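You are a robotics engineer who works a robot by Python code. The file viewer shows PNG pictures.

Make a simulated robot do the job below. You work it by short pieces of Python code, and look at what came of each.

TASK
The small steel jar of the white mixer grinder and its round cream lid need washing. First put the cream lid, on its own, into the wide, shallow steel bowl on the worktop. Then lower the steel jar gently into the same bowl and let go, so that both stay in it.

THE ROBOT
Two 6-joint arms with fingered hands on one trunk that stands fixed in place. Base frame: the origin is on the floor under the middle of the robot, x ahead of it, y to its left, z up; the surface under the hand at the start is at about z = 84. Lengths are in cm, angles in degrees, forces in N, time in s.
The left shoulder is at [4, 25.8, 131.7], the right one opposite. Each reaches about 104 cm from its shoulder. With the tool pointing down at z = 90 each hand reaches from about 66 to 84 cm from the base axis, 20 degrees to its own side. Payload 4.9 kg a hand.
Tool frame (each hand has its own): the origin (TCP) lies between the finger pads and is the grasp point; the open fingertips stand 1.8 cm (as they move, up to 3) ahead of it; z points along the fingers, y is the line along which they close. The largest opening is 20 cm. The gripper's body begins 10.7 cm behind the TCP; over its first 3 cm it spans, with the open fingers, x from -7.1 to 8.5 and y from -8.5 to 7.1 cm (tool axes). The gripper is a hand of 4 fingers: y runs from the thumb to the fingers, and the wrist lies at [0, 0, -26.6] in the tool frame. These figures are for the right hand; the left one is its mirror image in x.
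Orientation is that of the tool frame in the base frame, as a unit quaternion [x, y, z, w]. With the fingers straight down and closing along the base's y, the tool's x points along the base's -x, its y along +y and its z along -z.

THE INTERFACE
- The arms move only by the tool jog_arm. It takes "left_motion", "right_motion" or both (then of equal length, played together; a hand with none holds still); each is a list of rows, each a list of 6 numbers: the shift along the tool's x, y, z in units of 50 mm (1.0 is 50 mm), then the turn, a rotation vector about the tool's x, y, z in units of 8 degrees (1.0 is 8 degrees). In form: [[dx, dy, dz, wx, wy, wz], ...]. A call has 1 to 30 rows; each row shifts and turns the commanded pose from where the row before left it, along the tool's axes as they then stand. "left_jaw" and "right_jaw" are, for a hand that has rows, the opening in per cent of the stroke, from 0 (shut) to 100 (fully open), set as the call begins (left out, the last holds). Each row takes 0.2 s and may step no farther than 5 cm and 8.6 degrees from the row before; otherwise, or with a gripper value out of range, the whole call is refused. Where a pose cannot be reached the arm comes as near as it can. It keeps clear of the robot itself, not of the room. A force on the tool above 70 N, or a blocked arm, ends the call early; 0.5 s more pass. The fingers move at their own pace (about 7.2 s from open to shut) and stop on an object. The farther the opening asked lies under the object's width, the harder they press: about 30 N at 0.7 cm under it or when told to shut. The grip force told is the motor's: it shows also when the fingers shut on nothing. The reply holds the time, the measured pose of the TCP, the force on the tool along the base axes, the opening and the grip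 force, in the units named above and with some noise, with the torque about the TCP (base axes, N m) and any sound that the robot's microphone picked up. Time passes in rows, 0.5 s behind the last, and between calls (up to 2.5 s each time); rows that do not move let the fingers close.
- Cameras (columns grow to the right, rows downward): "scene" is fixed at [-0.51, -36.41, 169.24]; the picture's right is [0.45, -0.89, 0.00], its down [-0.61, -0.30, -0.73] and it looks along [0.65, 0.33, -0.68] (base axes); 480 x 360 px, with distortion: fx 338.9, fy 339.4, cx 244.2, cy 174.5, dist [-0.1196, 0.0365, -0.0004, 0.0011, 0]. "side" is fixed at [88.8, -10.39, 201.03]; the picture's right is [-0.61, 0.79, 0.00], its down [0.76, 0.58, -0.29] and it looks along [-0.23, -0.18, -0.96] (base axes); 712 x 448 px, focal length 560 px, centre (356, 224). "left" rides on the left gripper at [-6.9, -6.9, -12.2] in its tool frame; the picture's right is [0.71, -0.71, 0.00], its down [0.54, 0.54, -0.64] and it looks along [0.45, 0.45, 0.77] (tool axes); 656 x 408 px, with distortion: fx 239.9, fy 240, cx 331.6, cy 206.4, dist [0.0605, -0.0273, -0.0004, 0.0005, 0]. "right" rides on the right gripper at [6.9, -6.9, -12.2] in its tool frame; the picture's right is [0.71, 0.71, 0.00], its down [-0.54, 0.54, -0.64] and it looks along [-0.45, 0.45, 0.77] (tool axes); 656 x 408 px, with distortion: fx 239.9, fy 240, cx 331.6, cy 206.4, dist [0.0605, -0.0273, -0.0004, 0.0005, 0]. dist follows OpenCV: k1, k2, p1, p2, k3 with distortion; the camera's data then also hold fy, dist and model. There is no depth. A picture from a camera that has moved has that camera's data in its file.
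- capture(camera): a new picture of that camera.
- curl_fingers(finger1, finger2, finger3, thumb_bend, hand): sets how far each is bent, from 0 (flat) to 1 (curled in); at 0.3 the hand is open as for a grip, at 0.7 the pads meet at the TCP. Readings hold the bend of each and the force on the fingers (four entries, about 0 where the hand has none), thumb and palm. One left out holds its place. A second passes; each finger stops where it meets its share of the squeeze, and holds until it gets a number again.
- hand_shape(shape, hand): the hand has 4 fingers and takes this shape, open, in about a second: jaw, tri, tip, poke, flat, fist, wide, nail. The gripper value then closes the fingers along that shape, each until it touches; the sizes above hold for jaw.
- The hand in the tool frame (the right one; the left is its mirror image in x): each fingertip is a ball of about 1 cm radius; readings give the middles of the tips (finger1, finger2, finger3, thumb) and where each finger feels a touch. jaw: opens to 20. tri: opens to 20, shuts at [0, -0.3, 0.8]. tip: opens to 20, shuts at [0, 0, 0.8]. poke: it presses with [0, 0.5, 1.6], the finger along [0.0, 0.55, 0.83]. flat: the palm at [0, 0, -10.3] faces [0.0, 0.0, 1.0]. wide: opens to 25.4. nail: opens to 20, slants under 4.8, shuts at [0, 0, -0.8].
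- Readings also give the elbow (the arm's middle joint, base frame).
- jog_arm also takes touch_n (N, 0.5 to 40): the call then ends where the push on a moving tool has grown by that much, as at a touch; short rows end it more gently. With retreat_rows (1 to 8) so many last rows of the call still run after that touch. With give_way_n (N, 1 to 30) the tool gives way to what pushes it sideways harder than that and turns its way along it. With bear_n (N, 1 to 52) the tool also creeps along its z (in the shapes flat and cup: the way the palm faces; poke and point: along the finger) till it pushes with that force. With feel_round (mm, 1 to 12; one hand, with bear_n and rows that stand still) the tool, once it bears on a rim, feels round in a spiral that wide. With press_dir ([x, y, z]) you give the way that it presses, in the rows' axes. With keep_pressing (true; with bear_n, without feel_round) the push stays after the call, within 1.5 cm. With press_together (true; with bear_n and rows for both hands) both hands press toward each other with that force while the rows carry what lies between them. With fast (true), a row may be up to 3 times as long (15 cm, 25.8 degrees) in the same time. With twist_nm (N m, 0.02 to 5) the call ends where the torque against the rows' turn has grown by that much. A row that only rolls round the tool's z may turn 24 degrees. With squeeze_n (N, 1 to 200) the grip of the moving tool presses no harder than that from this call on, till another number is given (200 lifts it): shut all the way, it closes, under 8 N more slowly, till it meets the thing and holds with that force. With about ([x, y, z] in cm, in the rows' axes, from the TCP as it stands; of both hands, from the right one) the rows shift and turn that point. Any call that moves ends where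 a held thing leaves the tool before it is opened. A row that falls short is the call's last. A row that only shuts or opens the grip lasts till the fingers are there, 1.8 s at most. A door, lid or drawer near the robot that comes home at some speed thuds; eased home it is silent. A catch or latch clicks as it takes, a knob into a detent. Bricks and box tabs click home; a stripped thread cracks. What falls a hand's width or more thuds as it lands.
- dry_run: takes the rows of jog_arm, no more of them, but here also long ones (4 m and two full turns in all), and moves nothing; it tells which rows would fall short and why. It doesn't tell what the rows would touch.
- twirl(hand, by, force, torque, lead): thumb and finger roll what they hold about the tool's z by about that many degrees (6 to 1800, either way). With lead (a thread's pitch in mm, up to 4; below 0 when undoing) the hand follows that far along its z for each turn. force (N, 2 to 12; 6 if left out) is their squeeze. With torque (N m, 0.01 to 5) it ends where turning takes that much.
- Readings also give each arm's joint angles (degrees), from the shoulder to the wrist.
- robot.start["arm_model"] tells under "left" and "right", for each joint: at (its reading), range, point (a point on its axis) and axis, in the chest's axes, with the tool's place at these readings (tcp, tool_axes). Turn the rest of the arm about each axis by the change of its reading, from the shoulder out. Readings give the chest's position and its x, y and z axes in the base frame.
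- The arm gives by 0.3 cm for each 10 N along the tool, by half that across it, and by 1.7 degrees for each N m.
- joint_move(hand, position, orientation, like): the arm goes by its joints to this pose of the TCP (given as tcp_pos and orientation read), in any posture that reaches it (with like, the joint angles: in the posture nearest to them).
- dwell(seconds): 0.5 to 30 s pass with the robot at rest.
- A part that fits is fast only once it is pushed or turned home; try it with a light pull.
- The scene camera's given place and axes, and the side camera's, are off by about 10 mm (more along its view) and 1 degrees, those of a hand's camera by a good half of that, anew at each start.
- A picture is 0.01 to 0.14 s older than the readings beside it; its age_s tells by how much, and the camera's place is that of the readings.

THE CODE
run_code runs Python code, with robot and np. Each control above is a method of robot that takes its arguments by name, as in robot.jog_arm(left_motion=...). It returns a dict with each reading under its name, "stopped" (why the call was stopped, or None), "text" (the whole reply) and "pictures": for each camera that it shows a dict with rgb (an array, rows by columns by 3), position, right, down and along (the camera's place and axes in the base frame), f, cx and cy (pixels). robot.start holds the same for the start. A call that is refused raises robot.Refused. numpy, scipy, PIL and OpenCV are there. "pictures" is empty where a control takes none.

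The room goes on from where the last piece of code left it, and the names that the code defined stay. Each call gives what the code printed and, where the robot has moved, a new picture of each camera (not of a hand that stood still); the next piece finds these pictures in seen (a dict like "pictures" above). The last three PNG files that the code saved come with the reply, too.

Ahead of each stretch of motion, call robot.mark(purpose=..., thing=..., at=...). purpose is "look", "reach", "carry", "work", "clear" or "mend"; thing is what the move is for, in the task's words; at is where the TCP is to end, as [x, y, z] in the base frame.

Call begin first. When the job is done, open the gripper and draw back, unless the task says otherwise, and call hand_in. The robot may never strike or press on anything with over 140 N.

Request:
begin()

```text
The code runs in /workdir/runs/start0.
time: 0.0
left_tcp_pos: [44.29, 40.56, 113.22]
left_orientation: [0.0, 1.0, 0.0, 0.0]
left_contact_force: [-0.2, 0.0, 0.0]
left_ft_torque: [-0.01, -0.02, 0.0]
left_grip_width: 19.97
left_gripper_force: 0.0
left_shape: jaw
left_bend: [0.3, 0.3, 0.3, 0.3]
left_finger forces: [0.0, 0.1, 0.0, 0.0, 0.1, 0.0]
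left_fingertips: [[-10.97, 0.07, 0.83], [0.03, 11.08, 0.71], [11.02, -0.02, 0.88], [0.0, -11.0, 0.93]]
left_joint angles: [-7.0, 131.5, 0.0, 120.9, -77.0, 75.1, -85.7]
left_elbow: [10.11, 53.45, 155.86]
right_tcp_pos: [48.69, -55.41, 113.21]
right_orientation: [0.177, 0.984, 0.0, 0.0]
right_contact_force: [0.6, -1.0, -0.1]
right_ft_torque: [-0.02, -0.02, 0.04]
right_grip_width: 20.02
right_gripper_force: 0.0
right_shape: jaw
right_bend: [0.3, 0.3, 0.3, 0.3]
right_finger forces: [0.0, 0.1, 0.1, 0.0, 0.0, 0.0]
right_fingertips: [[10.88, 0.05, 0.86], [0.06, 10.94, 0.76], [-10.86, 0.0, 0.73], [-0.02, -11.01, 0.84]]
right_joint angles: [-8.4, 116.4, 0.0, 100.9, -92.8, 91.8, 93.1]
right_elbow: [9.82, -59.54, 147.6]
chest position: [0.01, 0.01, 131.67]
chest axes: [[1.0, 0.0, 0.0], [0.0, 1.0, 0.0], [0.0, 0.0, 1.0]]
at 0 s; pictures: scene, right, left, side
```

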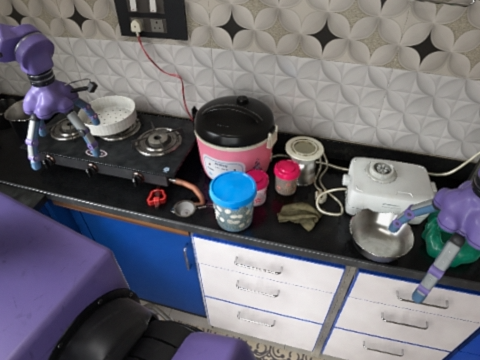

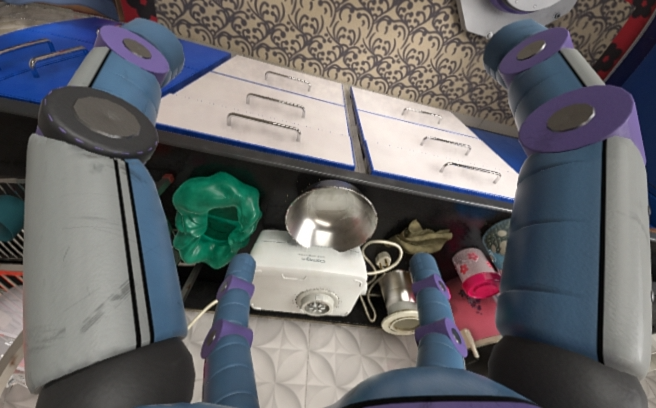

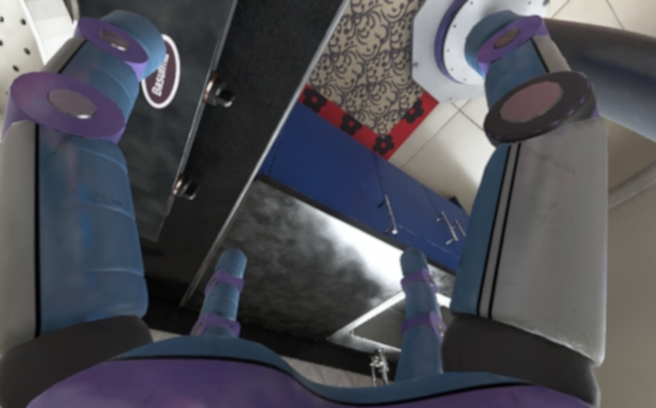

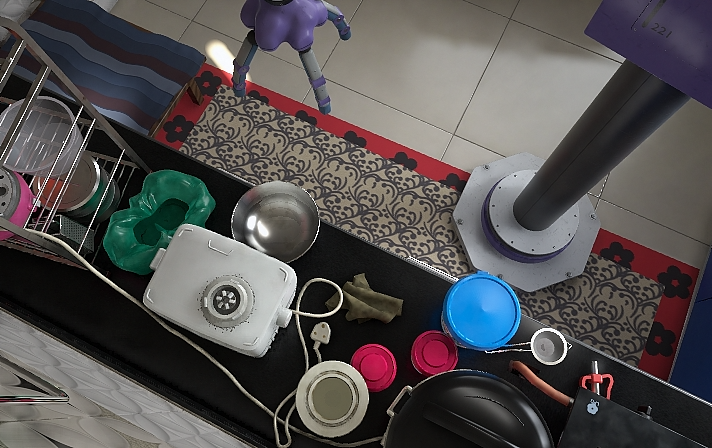

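```python
import cv2
from PIL import Image
S=robot.start
P=S['pictures']
for k,v in P.items():
    print(k,{a:(b if a!='rgb' else b.shape) for a,b in v.items()})
print(S['arm_model'])
def crop(p,box,sc,name):
    im=Image.fromarray(p['rgb']).crop(box)
    im=im.resize((im.width*sc,im.height*sc),Image.BICUBIC); im.save(name)
crop(P['scene'],(250,110,450,280),5,'a.png')
crop(P['side'],(210,160,430,448),4,'b.png')
crop(P['right'],(260,160,520,360),4,'c.png')
```

```text
scene {'position': array([ -0.51, -36.41, 169.24]), 'right': array([ 0.4478, -0.8941,  0.    ]), 'down': array([-0.6091, -0.305 , -0.7321]), 'along': array([ 0.6546,  0.3278, -0.6812]), 'f': 338.9, 'cx': 244.2, 'cy': 174.5, 'fy': 339.4, 'dist': array([-0.1196,  0.0365, -0.0004,  0.0011,  0.    ]), 'model': 'radial', 'age_s': 0.022, 'rgb': (360, 480, 3)}
right {'position': array([ 39.74, -59.54, 125.52]), 'right': array([-0.4152,  0.9097,  0.0011]), 'down': array([0.6969, 0.3174, 0.6431]), 'along': array([ 0.5846,  0.2679, -0.7658]), 'f': 239.9, 'cx': 331.6, 'cy': 206.4, 'fy': 240.0, 'dist': array([ 0.0605, -0.0273, -0.0004,  0.0005,  0.    ]), 'model': 'radial', 'age_s': 0.036, 'rgb': (408, 656, 3)}
left {'position': array([ 51.46,  33.52, 125.49]), 'right': array([-0.7078, -0.7064, -0.0011]), 'down': array([-0.542 ,  0.542 ,  0.6422]), 'along': array([-0.4531,  0.4552, -0.7665]), 'f': 239.9, 'cx': 331.6, 'cy': 206.4, 'fy': 240.0, 'dist': array([ 0.0605, -0.0273, -0.0004,  0.0005,  0.    ]), 'model': 'radial', 'age_s': 0.022, 'rgb': (408, 656, 3)}
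side {'position': array([ 88.8 , -10.39, 201.03]), 'right': array([-0.6113,  0.7914,  0.    ]), 'down': array([ 0.7564,  0.5842, -0.2941]), 'along': array([-0.2328, -0.1798, -0.9558]), 'f': 560.0, 'cx': 356.0, 'cy': 224.0, 'age_s': 0.045, 'rgb': (448, 712, 3)}
{'left': {'at': [-7.0, 131.53, 0.0, 120.89, -77.0, 75.13, -85.66], 'range': [[-66.0, 170.0], [-23.0, 147.0], [0.0, 0.0], [2.0, 144.0], [-164.0, 164.0], [-164.0, 164.0], [-172.0, 172.0]], 'point': [[4.0, 18.16, 0.0], [4.0, 25.81, 0.0], [4.91, 34.19, 7.37], [10.27, 53.74, 24.16], [22.48, 50.95, 20.17], [44.4, 40.56, 8.2], [44.4, 40.56, 2.7]], 'axis': [[0.0, -1.0, 0.0], [0.9925, 0.0, -0.1219], [0.0, 0.0, 0.0], [-0.0913, 0.6631, -0.743], [-0.8102, 0.3843, 0.4425], [0.0654, 0.8634, 0.5003], [-0.0001, -0.0001, 1.0]], 'slides': [False, False, False, False, False, False, False], 'tcp': [44.4, 40.56, -18.37], 'tool_axes': [[-1.0, 0.0, -0.0001], [0.0, 1.0, 0.0001], [0.0001, 0.0001, -1.0]]}, 'right': {'at': [-8.44, 116.36, 0.0, 100.89, -92.8, 91.75, 93.13], 'range': [[-66.0, 170.0], [-23.0, 147.0], [0.0, 0.0], [2.0, 144.0], [-164.0, 164.0], [-164.0, 164.0], [-172.0, 172.0]], 'point': [[4.0, -18.17, 0.0], [4.0, -25.81, 0.0], [4.73, -35.84, 4.92], [9.67, -59.25, 15.91], [22.7, -59.98, 14.34], [48.65, -55.4, 8.2], [48.65, -55.4, 2.7]], 'axis': [[0.0, -1.0, 0.0], [-0.9892, 0.0, 0.1467], [0.0, 0.0, 0.0], [0.1314, 0.444, 0.8864], [0.9591, 0.1693, -0.227], [0.2571, 0.8269, -0.5001], [0.0002, 0.0, -1.0]], 'slides': [False, False, False, False, False, False, False], 'tcp': [48.65, -55.39, -18.37], 'tool_axes': [[-0.9373, 0.3485, -0.0002], [0.3485, 0.9373, 0.0001], [0.0002, 0.0, -1.0]]}}
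at 0 s; pictures: a.png, b.png, c.png
```

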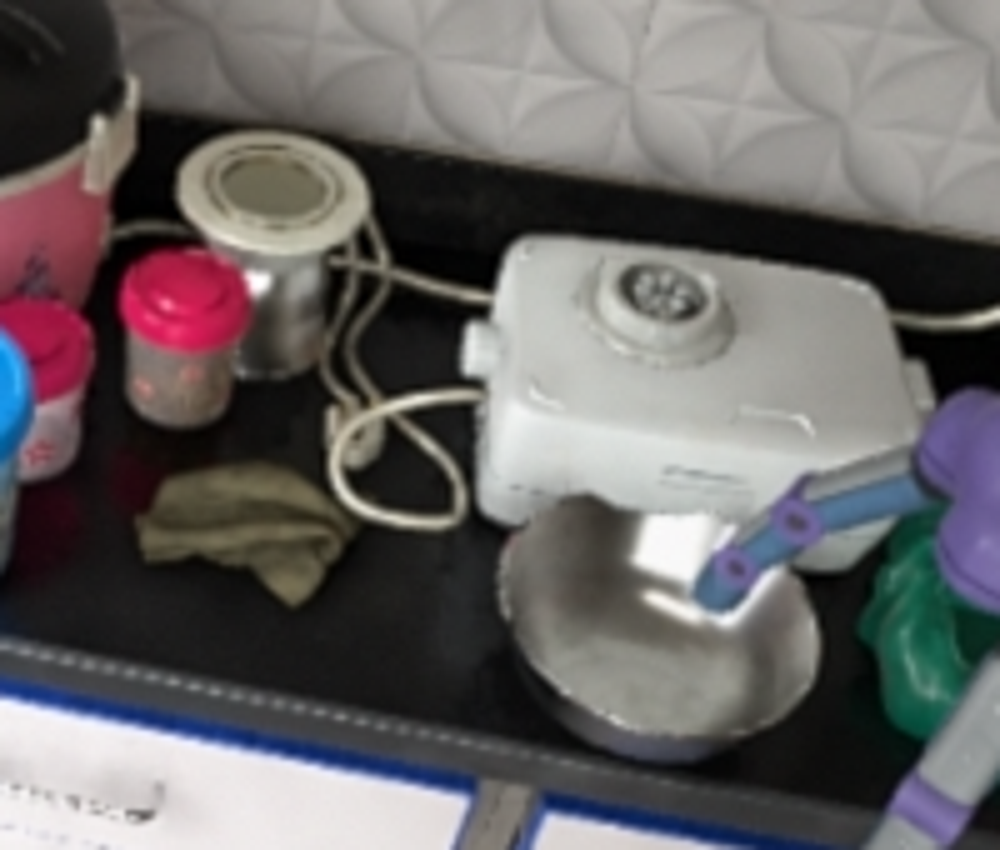

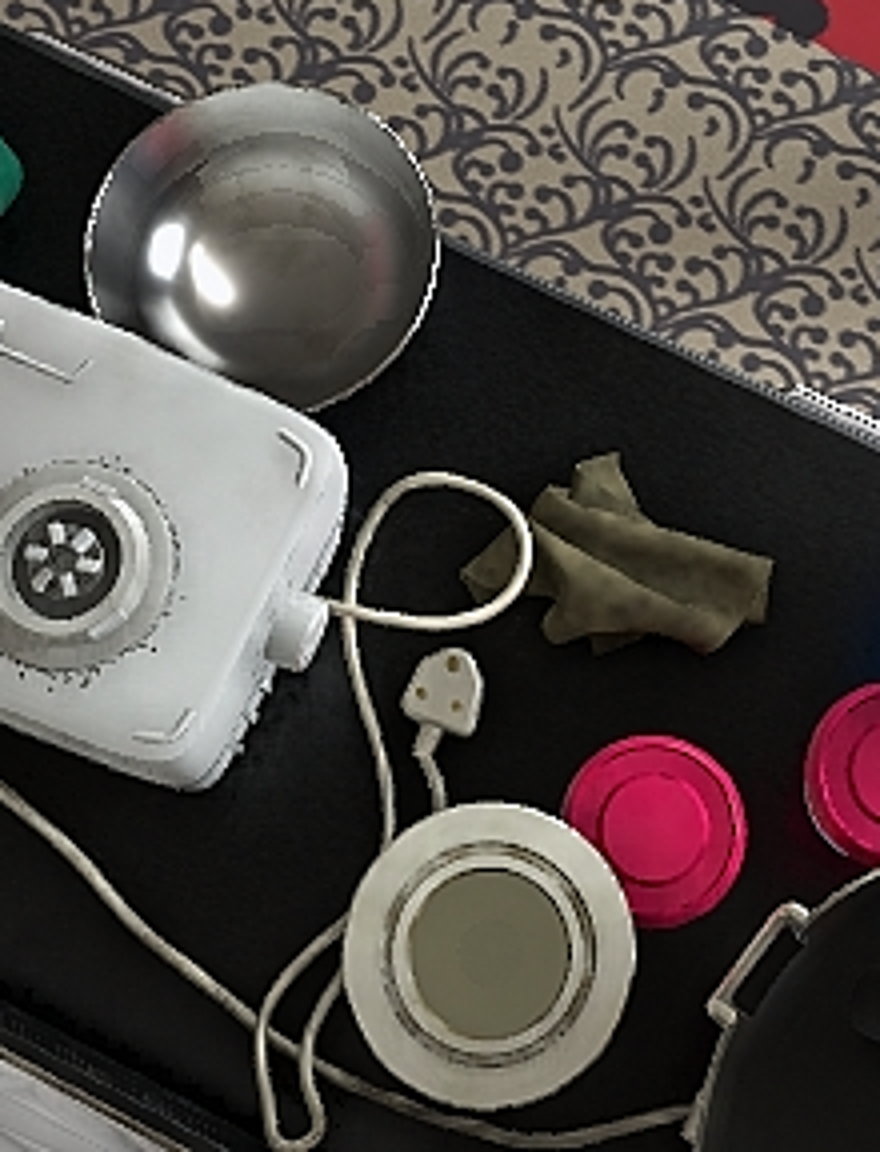

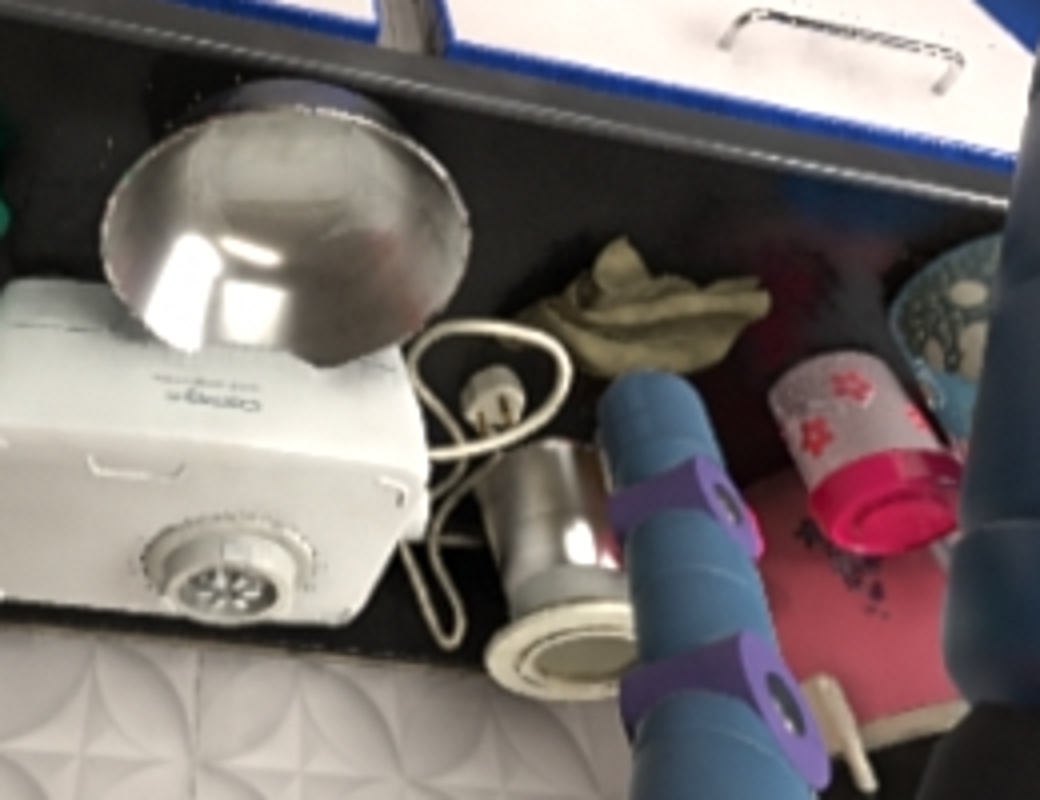

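```python
def K(p): return np.array([[p['f'],0,p['cx']],[0,p.get('fy',p['f']),p['cy']],[0,0,1.]])
def D(p): return np.array(p.get('dist',np.zeros(5)),float)
def ray(p,u,v):
    n=cv2.undistortPoints(np.array([[[u,v]]],float),K(p),D(p))[0,0]
    d=n[0]*np.array(p['right'])+n[1]*np.array(p['down'])+np.array(p['along'])
    return np.array(p['position'],float),d/np.linalg.norm(d)
def proj(p,X):
    X=np.atleast_2d(np.array(X,float))-p['position']
    c=np.stack([X@p['right'],X@p['down'],X@p['along']],1)
    return cv2.projectPoints(c,np.zeros(3),np.zeros(3),K(p),D(p))[0][:,0]
def tri(obs):
    A=np.zeros((3,3));b=np.zeros(3);R=[]
    for p,u,v in obs:
        o,d=ray(p,u,v);M=np.eye(3)-np.outer(d,d);A+=M;b+=M@o;R.append((o,M))
    X=np.linalg.solve(A,b)
    return X.round(2),[round(float(np.linalg.norm(M@(X-o))),2) for o,M in R]
def onz(p,u,v,z):
    o,d=ray(p,u,v);return (o+d*(z-o[2])/d[2]).round(2)
a=lambda x,y:(P['scene'],250+(x+.5)/5-.5,110+(y+.5)/5-.5)
b=lambda x,y:(P['side'],210+(x+.5)/4-.5,160+(y+.5)/4-.5)
c=lambda x,y:(P['right'],260+(x+.5)/4-.5,160+(y+.5)/4-.5)
print('lid',tri([a(273,184),b(490,953),c(585,655)]),tri([a(273,184),b(490,953)]))
print('coupler',tri([a(660,290),b(62,560),c(220,592)]),tri([a(660,290),b(62,560)]))
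print('pink',tri([a(186,283),b(655,830)]))
print('cloth tip',tri([a(293,605),b(612,453),c(622,238)]))
print('cloth tip2',tri([a(142,560),b(772,560),c(768,290)]))
print('bowl',tri([a(658,615),b(262,250),c(285,237)]))
print('plug',tri([a(355,435),b(443,690),c(493,398)]))
```

```text
lid (array([ 91.79, -13.64,  95.82]), [0.39, 0.17, 0.33]) (array([ 91.61, -13.61,  96.42]), [0.0, 0.0])
coupler (array([ 90.32, -40.3 ,  97.85]), [0.33, 0.37, 0.44]) (array([ 90.08, -40.01,  98.36]), [0.13, 0.13])
pink (array([ 82.67, -10.95,  93.25]), [0.06, 0.06])
cloth tip (array([ 67.78, -24.79,  83.04]), [0.23, 0.11, 0.27])
cloth tip2 (array([ 67.14, -14.59,  83.33]), [0.35, 0.2, 0.31])
bowl (array([ 71.5 , -45.44,  88.91]), [0.65, 0.27, 0.51])
plug (array([ 83.26, -24.03,  83.76]), [0.15, 0.05, 0.13])
at 0 s; pictures: none, as the robot has not moved
```

```python
def avg(cam,n=6):
    ps=[robot.capture(camera=cam)['pictures'][cam] for _ in range(n)]
    p=dict(ps[-1]); p['rgb']=np.mean([q['rgb'].astype(float) for q in ps],0).round().astype(np.uint8)
    for k in ('position','right','down','along'): p[k]=np.mean([q[k] for q in ps],0)
    return p
A0={k:avg(k) for k in ('scene','side','right')}
def crop(p,box,sc,name,g=1.0,pts=None):
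    im=(255*(p['rgb']/255.)**g).astype(np.uint8)
    im=Image.fromarray(im).crop(box)
    im=np.array(im.resize((im.width*sc,im.height*sc),Image.LANCZOS))
    if pts is not None:
        for X,col in pts:
            for u,v in proj(p,X):
                if abs(u)<5000 and abs(v)<5000: cv2.circle(im,(int(round((u-box[0]+.5)*sc-.5)),int(round((v-box[1]+.5)*sc-.5))),2,col,-1)
    Image.fromarray(im).save(name)
crop(A0['scene'],(265,125,345,205),12,'a.png',.8)
crop(A0['right'],(365,255,445,345),11,'b.png',.8)
crop(A0['side'],(280,335,410,448),8,'c.png',.8)
print(robot.capture(camera='side')['text'])
```

```text
taken
at 0 s; pictures: a.png, b.png, c.png
```

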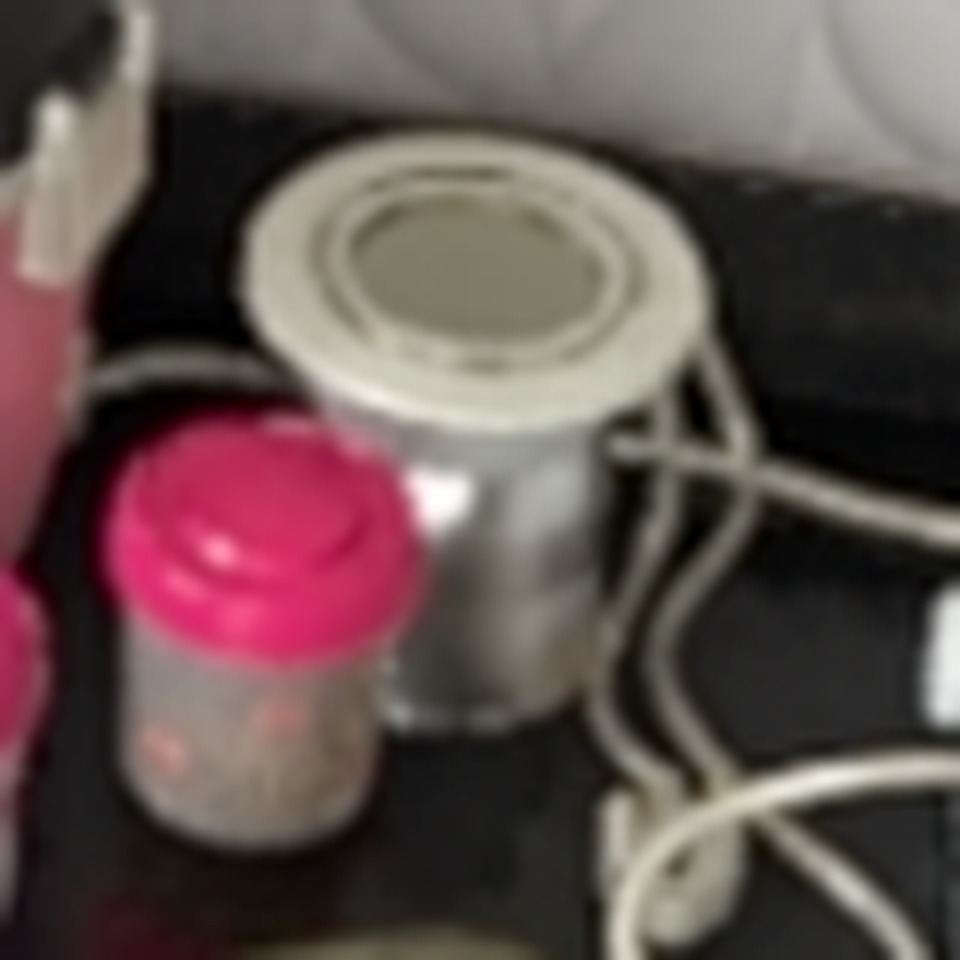

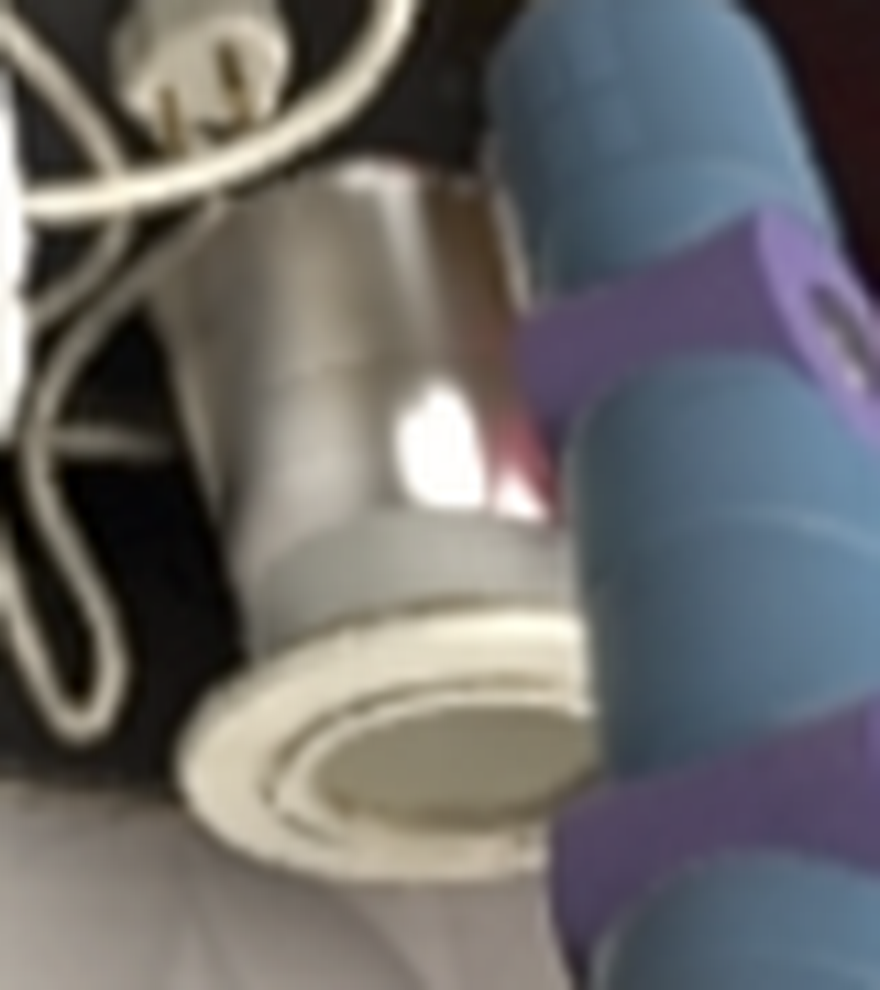

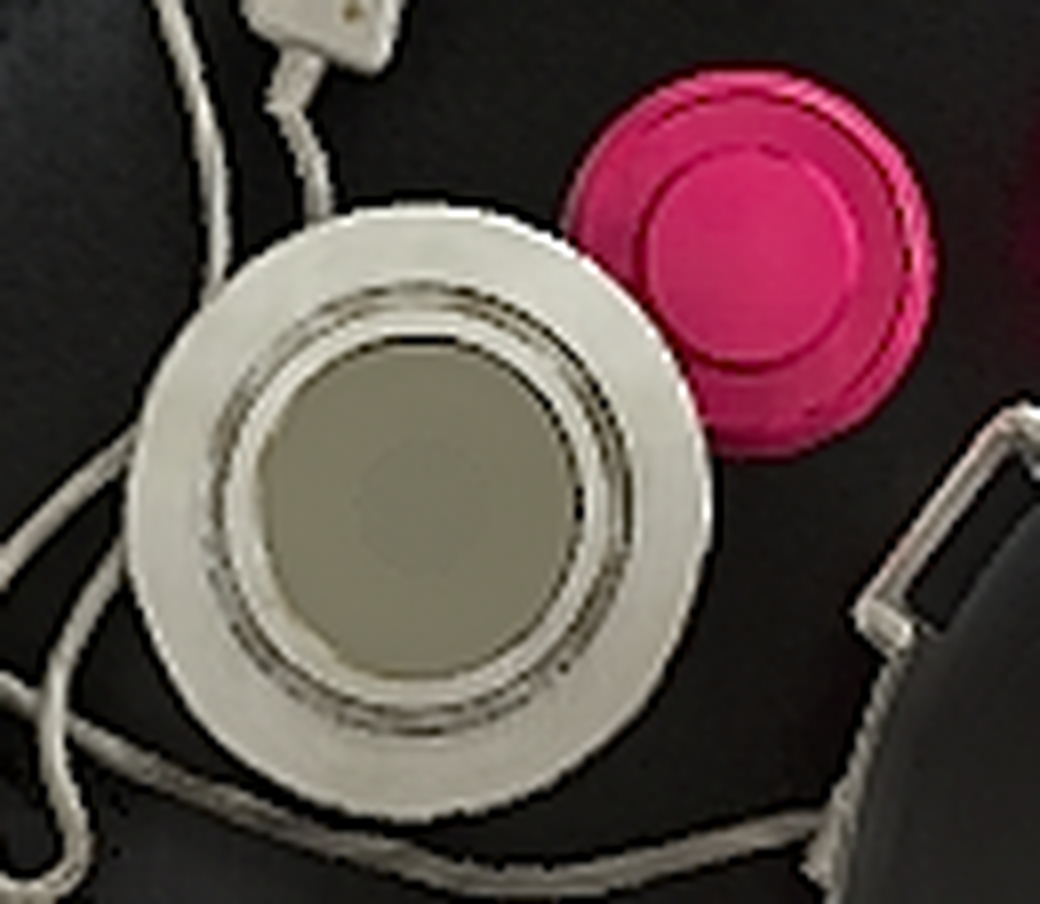

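```python
from scipy.spatial.transform import Rotation as Rot, Slerp
def tips(r,h='right'):
    return np.array(r[h+'_tcp_pos'])+Rot.from_quat(r[h+'_orientation']).apply(np.array(r[h+'_fingertips']))
print([k for k in S.keys()])
crop(A0['scene'],(335,185,480,315),7,'a.png',.7,[(tips(S),(255,0,0))])
crop(A0['right'],(275,170,390,265),9,'b.png',.7)
crop(A0['side'],(210,0,370,275),4,'c.png',.7,[(tips(S),(255,0,0))])
```

```text
['stopped', 'text', 'time', 'left_tcp_pos', 'left_orientation', 'left_contact_force', 'left_ft_torque', 'left_grip_width', 'left_gripper_force', 'left_shape', 'left_bend', 'left_finger forces', 'left_fingertips', 'left_joint angles', 'left_elbow', 'right_tcp_pos', 'right_orientation', 'right_contact_force', 'right_ft_torque', 'right_grip_width', 'right_gripper_force', 'right_shape', 'right_bend', 'right_finger forces', 'right_fingertips', 'right_joint angles', 'right_elbow', 'chest position', 'chest axes', 'pictures', 'arm_model']
at 0 s; pictures: a.png, b.png, c.png
```

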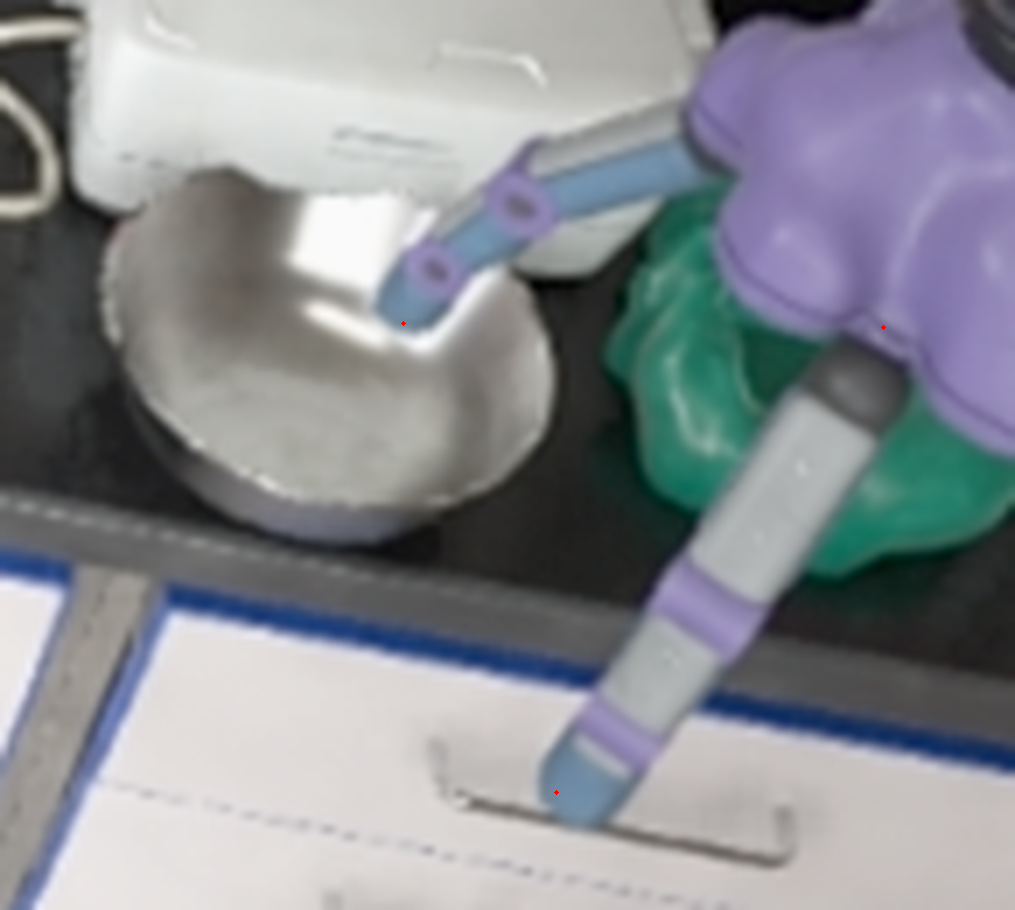

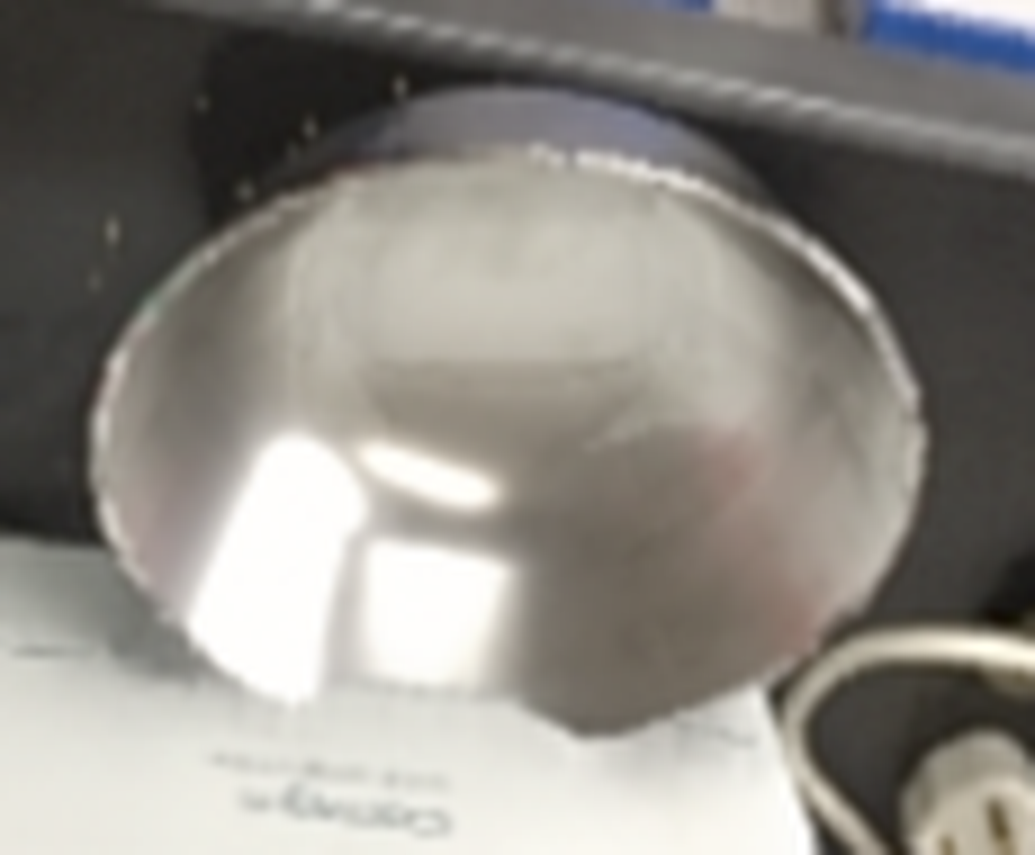

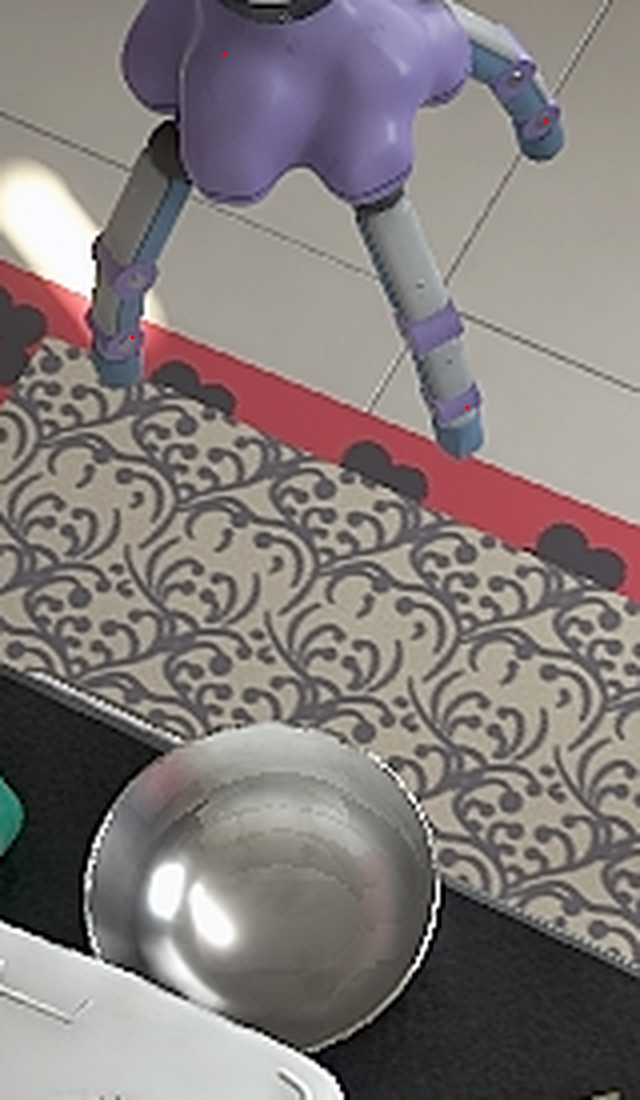

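```python
crop(A0['scene'],(0,70,130,190),8,'a.png',.7,[(tips(S,'left'),(255,0,0))])
crop(A0['right'],(0,0,656,408),2,'b.png',.8,[(tips(S),(255,0,0))])
crop(A0['scene'],(160,70,480,360),4,'c.png',.8)
```

```text
at 0 s; pictures: a.png, b.png, c.png
```

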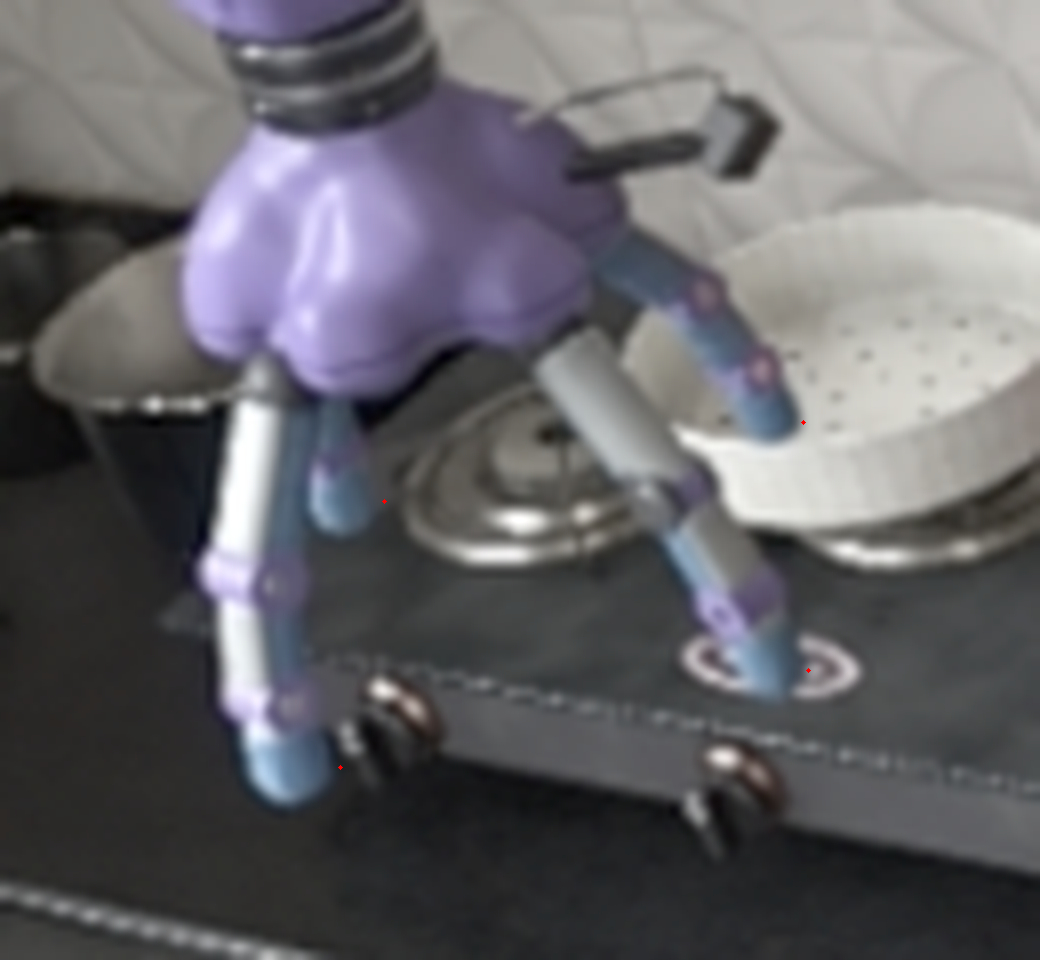

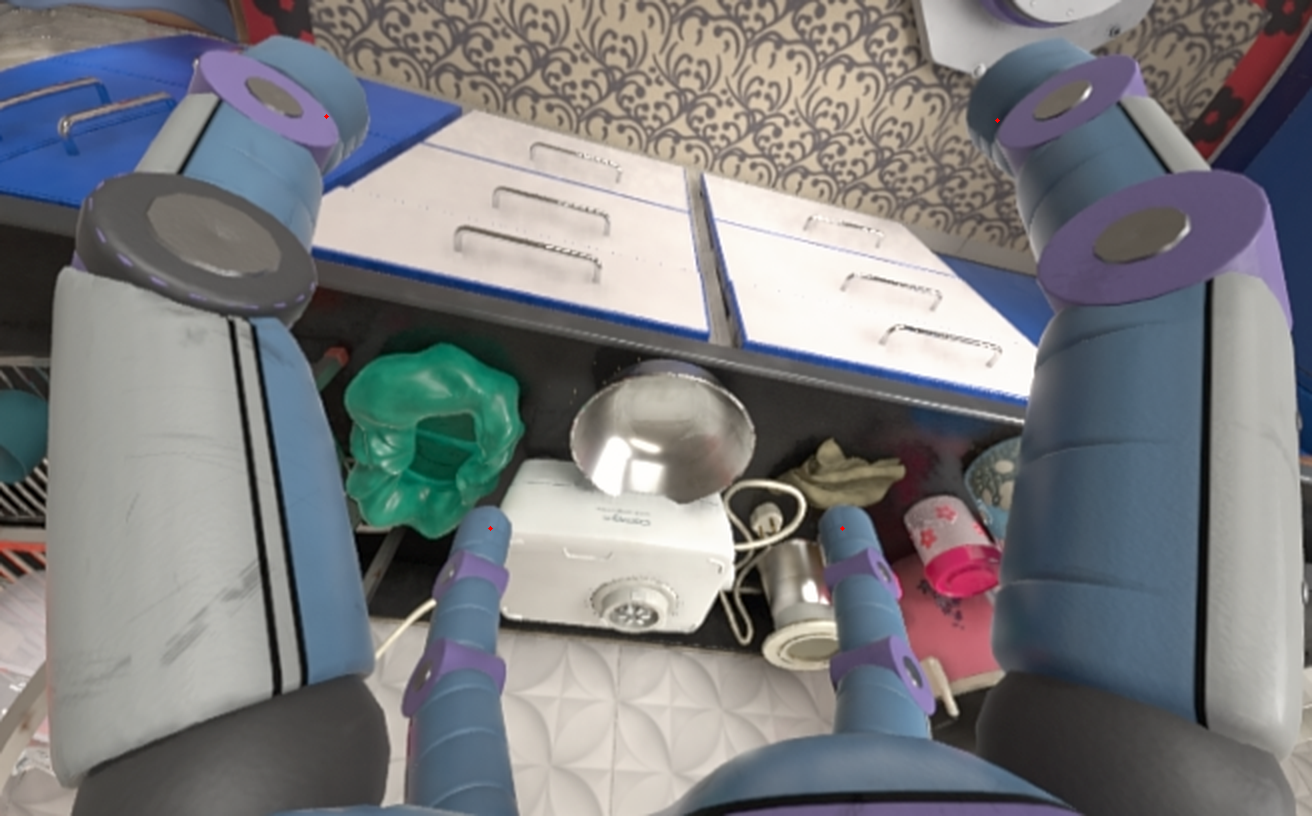

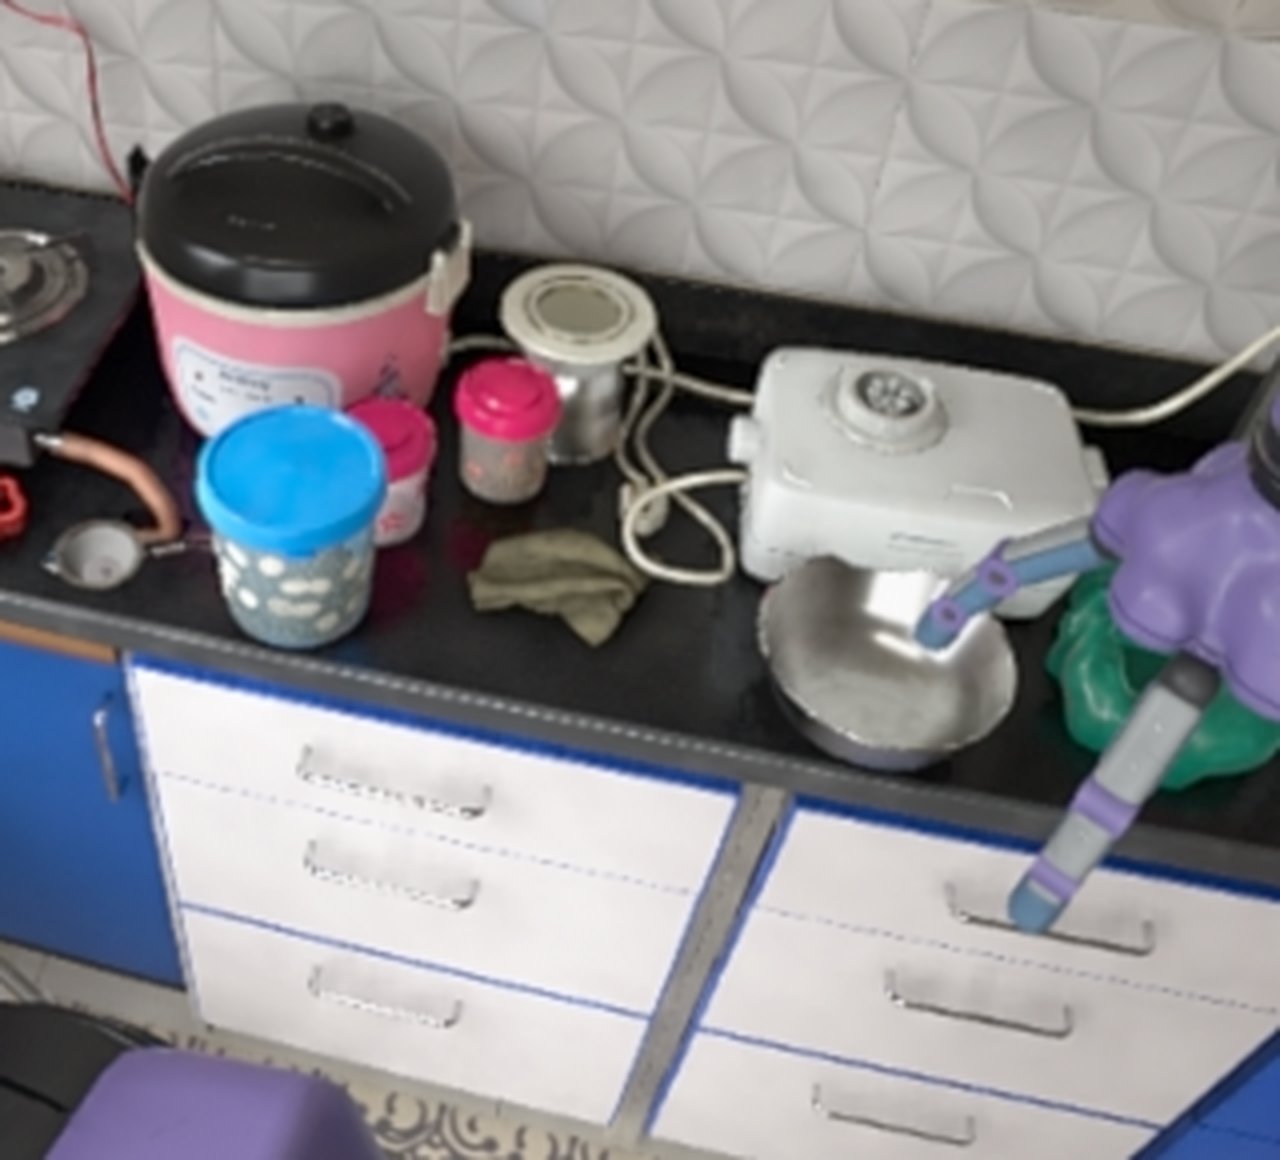

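```python
from scipy.optimize import least_squares
def px(o,sc): return lambda x,y:(o[0]+(x+.5)/sc-.5,o[1]+(y+.5)/sc-.5)
def corr(p,c):
    q=dict(p);M=np.stack([p['right'],p['down'],p['along']],1)
    U,_,Vt=np.linalg.svd(M);M=U@Vt
    q['position']=np.array(p['position'])+M@c[:3]
    M=M@Rot.from_rotvec(np.radians(c[3:])).as_matrix()
    q['right'],q['down'],q['along']=M.T;return q
nomL=np.array([[-11,0,.8],[0,11,.8],[11,0,.8],[0,-11,.8]]);nomR=nomL*[-1,1,1]
TL=np.array([44.35,40.56,113.27])+Rot.from_quat(S['left_orientation']).apply(nomL)
TR=np.array([48.67,-55.4,113.27])+Rot.from_quat(S['right_orientation']).apply(nomR)
V={'sc':('scene',A0['scene']),'si':('side',A0['side']),'r0':('right',A0['right'])}
f1=px((0,70),8);f2=px((335,185),7);f3=px((210,0),4);f4=px((0,0),2);f5=px((160,70),4)
g1=px((265,125),12);g2=px((365,255),11);g3=px((280,335),8);g4=px((275,170),9)
ha=px((250,110),5);hb=px((210,160),4);hc=px((260,160),4)
known=[('sc',TL[0],f1(768,412),.7),('sc',TL[1],f1(341,503),.7),('sc',TL[2],f1(288,767),.7),('sc',TL[3],f1(770,665),.7),
('sc',TR[1],f2(409,298),.7),('sc',TR[0],f2(578,787),.7),('si',TR[0],f3(541,141),1),('si',TR[1],f3(461,436),1),('si',TR[2],f3(118,367),1),
('r0',TR[2],f4(487,531),1),('r0',TR[1],f4(845,531),1),('r0',TR[3],f4(305,98),4),('r0',TR[0],f4(1035,100),4)]
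pts={'lid':[('sc',g1(478,268)),('r0',g2(470,762)),('si',g3(421,510))],
'coupler':[('sc',ha(660,290)),('si',hb(62,560)),('r0',hc(220,592))],
'cl1':[('sc',ha(293,605)),('si',hb(612,453)),('r0',hc(622,238))],
'cl2':[('sc',ha(142,560)),('si',hb(772,560)),('r0',hc(768,290))],
'pink':[('sc',g1(268,503)),('si',g3(750,257))],
'blue':[('sc',f5(292,468)),('si',(483,310))],
'd1':[('sc',f5(738,796)),('r0',f4(746,342))],'d2':[('sc',f5(796,809)),('r0',f4(708,331))],
'd3':[('sc',f5(610,1124)),('r0',f4(705,174))],'d4':[('sc',f5(652,1133)),('r0',f4(684,167))]}
circ={'lidrim':([91.7,-13.6,96,6.5],[('si',g3(*q)) for q in [(430,203),(712,505),(415,822),(126,510),(220,292),(630,295),(625,722),(205,720)]]+[('sc',g1(*q)) for q in [(243,268),(465,133),(712,295),(340,160),(620,175)]]+[('r0',g2(*q)) for q in [(180,770),(420,882),(270,855)]]),
'bowl':([71.5,-45.4,89,9.3],[('si',hb(*q)) for q in [(265,83),(437,250),(87,255),(310,410),(390,367),(385,127),(140,130)]]+[('sc',f2(*q)) for q in [(104,280),(553,380),(360,505),(255,478),(165,415),(480,485),(170,187),(520,290)]]+[('r0',g4(*q)) for q in [(93,450),(922,440),(520,153),(290,197),(740,203),(860,300),(150,310),(160,600),(700,705),(850,615)]])}
def circle(c,n=60):
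    t=np.linspace(0,2*np.pi,n,endpoint=False);return np.stack([c[0]+c[3]*np.cos(t),c[1]+c[3]*np.sin(t),np.full(n,c[2])],1)
def cdist(p,c,uv):
    Q=proj(p,circle(c,180)).astype(np.float64)
    A=Q;B=np.roll(Q,-1,0);d=B-A;t=np.clip(((uv-A)*d).sum(1)/(d*d).sum(1),0,1);e=uv-(A+t[:,None]*d);n=np.linalg.norm(e,axis=1);i=n.argmin()
    return n[i]*np.sign(d[i,0]*e[i,1]-d[i,1]*e[i,0])
cams=['scene','side','right']
def BA():
    x0=[0]*18
    for k,o in pts.items(): x0+=list(tri([(V[v][1],*uv) for v,uv in o])[0])
    for k,(c,o) in circ.items(): x0+=list(c)
    def res(x):
        C={k:x[6*i:6*i+6] for i,k in enumerate(cams)}
        W={v:corr(p,C[k]) for v,(k,p) in V.items()}
        r=list(C['scene']/[.8,.8,1.3,.7,.7,.7])+list(C['side']/[.8,.8,1.3,.7,.7,.7])+list(C['right']/[.45,.45,.7,.4,.4,.4])
        for v,X,uv,s in known: r+=list((proj(W[v],X)[0]-uv)/s)
        i=18
        for k,o in pts.items():
            for v,uv in o: r+=list((proj(W[v],x[i:i+3])[0]-uv)/.7)
            i+=3
        for k,(c,o) in circ.items():
            for v,uv in o: r.append(cdist(W[v],x[i:i+4],np.array(uv))/.8)
            i+=4
        return np.array(r)
    s=least_squares(res,np.array(x0,float),loss='soft_l1');x=s.x
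    C={k:x[6*i:6*i+6] for i,k in enumerate(cams)};print({k:v.round(2) for k,v in C.items()},'rms',np.sqrt(np.mean(s.fun**2)),np.abs(s.fun).max())
    i=18;out={}
    for k in pts: out[k]=x[i:i+3];i+=3
    for k in circ: out[k]=x[i:i+4];i+=4
    for k,v in out.items(): print(k,v.round(2))
    return C,out,{v:corr(p,C[k]) for v,(k,p) in V.items()}
C,G,W=BA()
```

```text
{'scene': array([0.3 , 0.52, 1.56, 0.06, 0.19, 0.67]), 'side': array([ 0.11, -0.87,  0.64,  0.21, -0.02,  0.37]), 'right': array([-0.1 ,  0.03,  0.45, -0.02,  0.17, -0.18])} rms 0.5386027713241412 1.8199343107671342
lid [ 90.57 -14.49  96.15]
coupler [ 88.88 -40.79  98.29]
cl1 [ 66.94 -25.46  83.86]
cl2 [ 66.45 -15.37  84.2 ]
pink [ 81.61 -11.96  93.55]
blue [61.62 -2.03 97.9 ]
d1 [ 62.11 -39.08  78.67]
d2 [ 62.89 -43.45  78.32]
d3 [ 62.18 -39.13   8.66]
d4 [ 62.92 -43.89   9.01]
lidrim [ 90.54 -14.61  96.09   6.54]
bowl [ 70.47 -45.51  90.67   9.04]
at 0 s; pictures: none, as the robot has not moved
```

```python
B=G['bowl'];L=G['lidrim']
ov=[(circle(B),(255,0,0)),(circle([B[0],B[1],84,5]),(0,255,0)),(circle([B[0],B[1],85,6.5]),(0,0,255)),(circle([B[0],B[1],87,7.8]),(255,255,0)),
(circle(L),(255,0,0)),(circle([L[0],L[1],84,4.6]),(0,255,0)),(circle([L[0],L[1],92.5,4.6]),(0,0,255))]
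crop(W['r0'],(275,170,445,345),6,'a.png',.7,ov)
crop(W['sc'],(265,125,425,270),7,'b.png',.7,ov)
crop(W['si'],(130,160,600,448),3,'c.png',.6,ov)
print('handle a',tri([(W['sc'],*ha(97,120)),(W['si'],*hb(795,912))]),'handle b',tri([(W['sc'],*ha(133,80)),(W['si'],*hb(715,1003))]))
print('knob',tri([(W['sc'],*ha(478,335)),(W['si'],*hb(300,630))]))
print('loop',tri([(W['sc'],*ha(335,460)),(W['si'],*hb(527,555)),(W['r0'],*hc(567,375))]))
print('mixer corner',tri([(W['sc'],*ha(535,398)),(W['si'],*hb(305,452)),(W['r0'],*hc(400,488))]))
for q in [(0,285),(150,340),(305,415)]: print('mixer front',onz(W['si'],*hb(*q),95))
for q in [(0,1050),(170,1150),(0,1000),(250,1150)]: print('wall',onz(W['si'],*hb(*q),92))
print('cooker',[onz(W['si'],*q,102) for q in [(383,440),(410,388),(460,370),(520,392),(553,440)]])
```

```text
handle a (array([ 81.42,  -5.15, 104.85]), [0.15, 0.15]) handle b (array([ 86.27,  -5.65, 105.01]), [0.17, 0.17])
knob (array([ 84.53, -30.73,  94.12]), [0.08, 0.08])
loop (array([ 74.67, -25.05,  88.68]), [0.51, 0.14, 0.43])
mixer corner (array([ 77.98, -35.41,  96.56]), [0.19, 0.1, 0.12])
mixer front [ 80.47 -53.17  95.  ]
mixer front [ 78.12 -45.46  95.  ]
mixer front [ 76.43 -37.04  95.  ]
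wall [107.6  -29.94  92.  ]
wall [106.13 -20.97  92.  ]
wall [105.98 -31.39  92.  ]
wall [103.93 -18.09  92.  ]
cooker [array([ 90.53,  -3.61, 102.  ]), array([ 81.16,  -4.87, 102.  ]), array([ 73.59,   0.19, 102.  ]), array([ 70.43,  10.26, 102.  ]), array([ 73.56,  18.64, 102.  ])]
at 0 s; pictures: a.png, b.png, c.png
```

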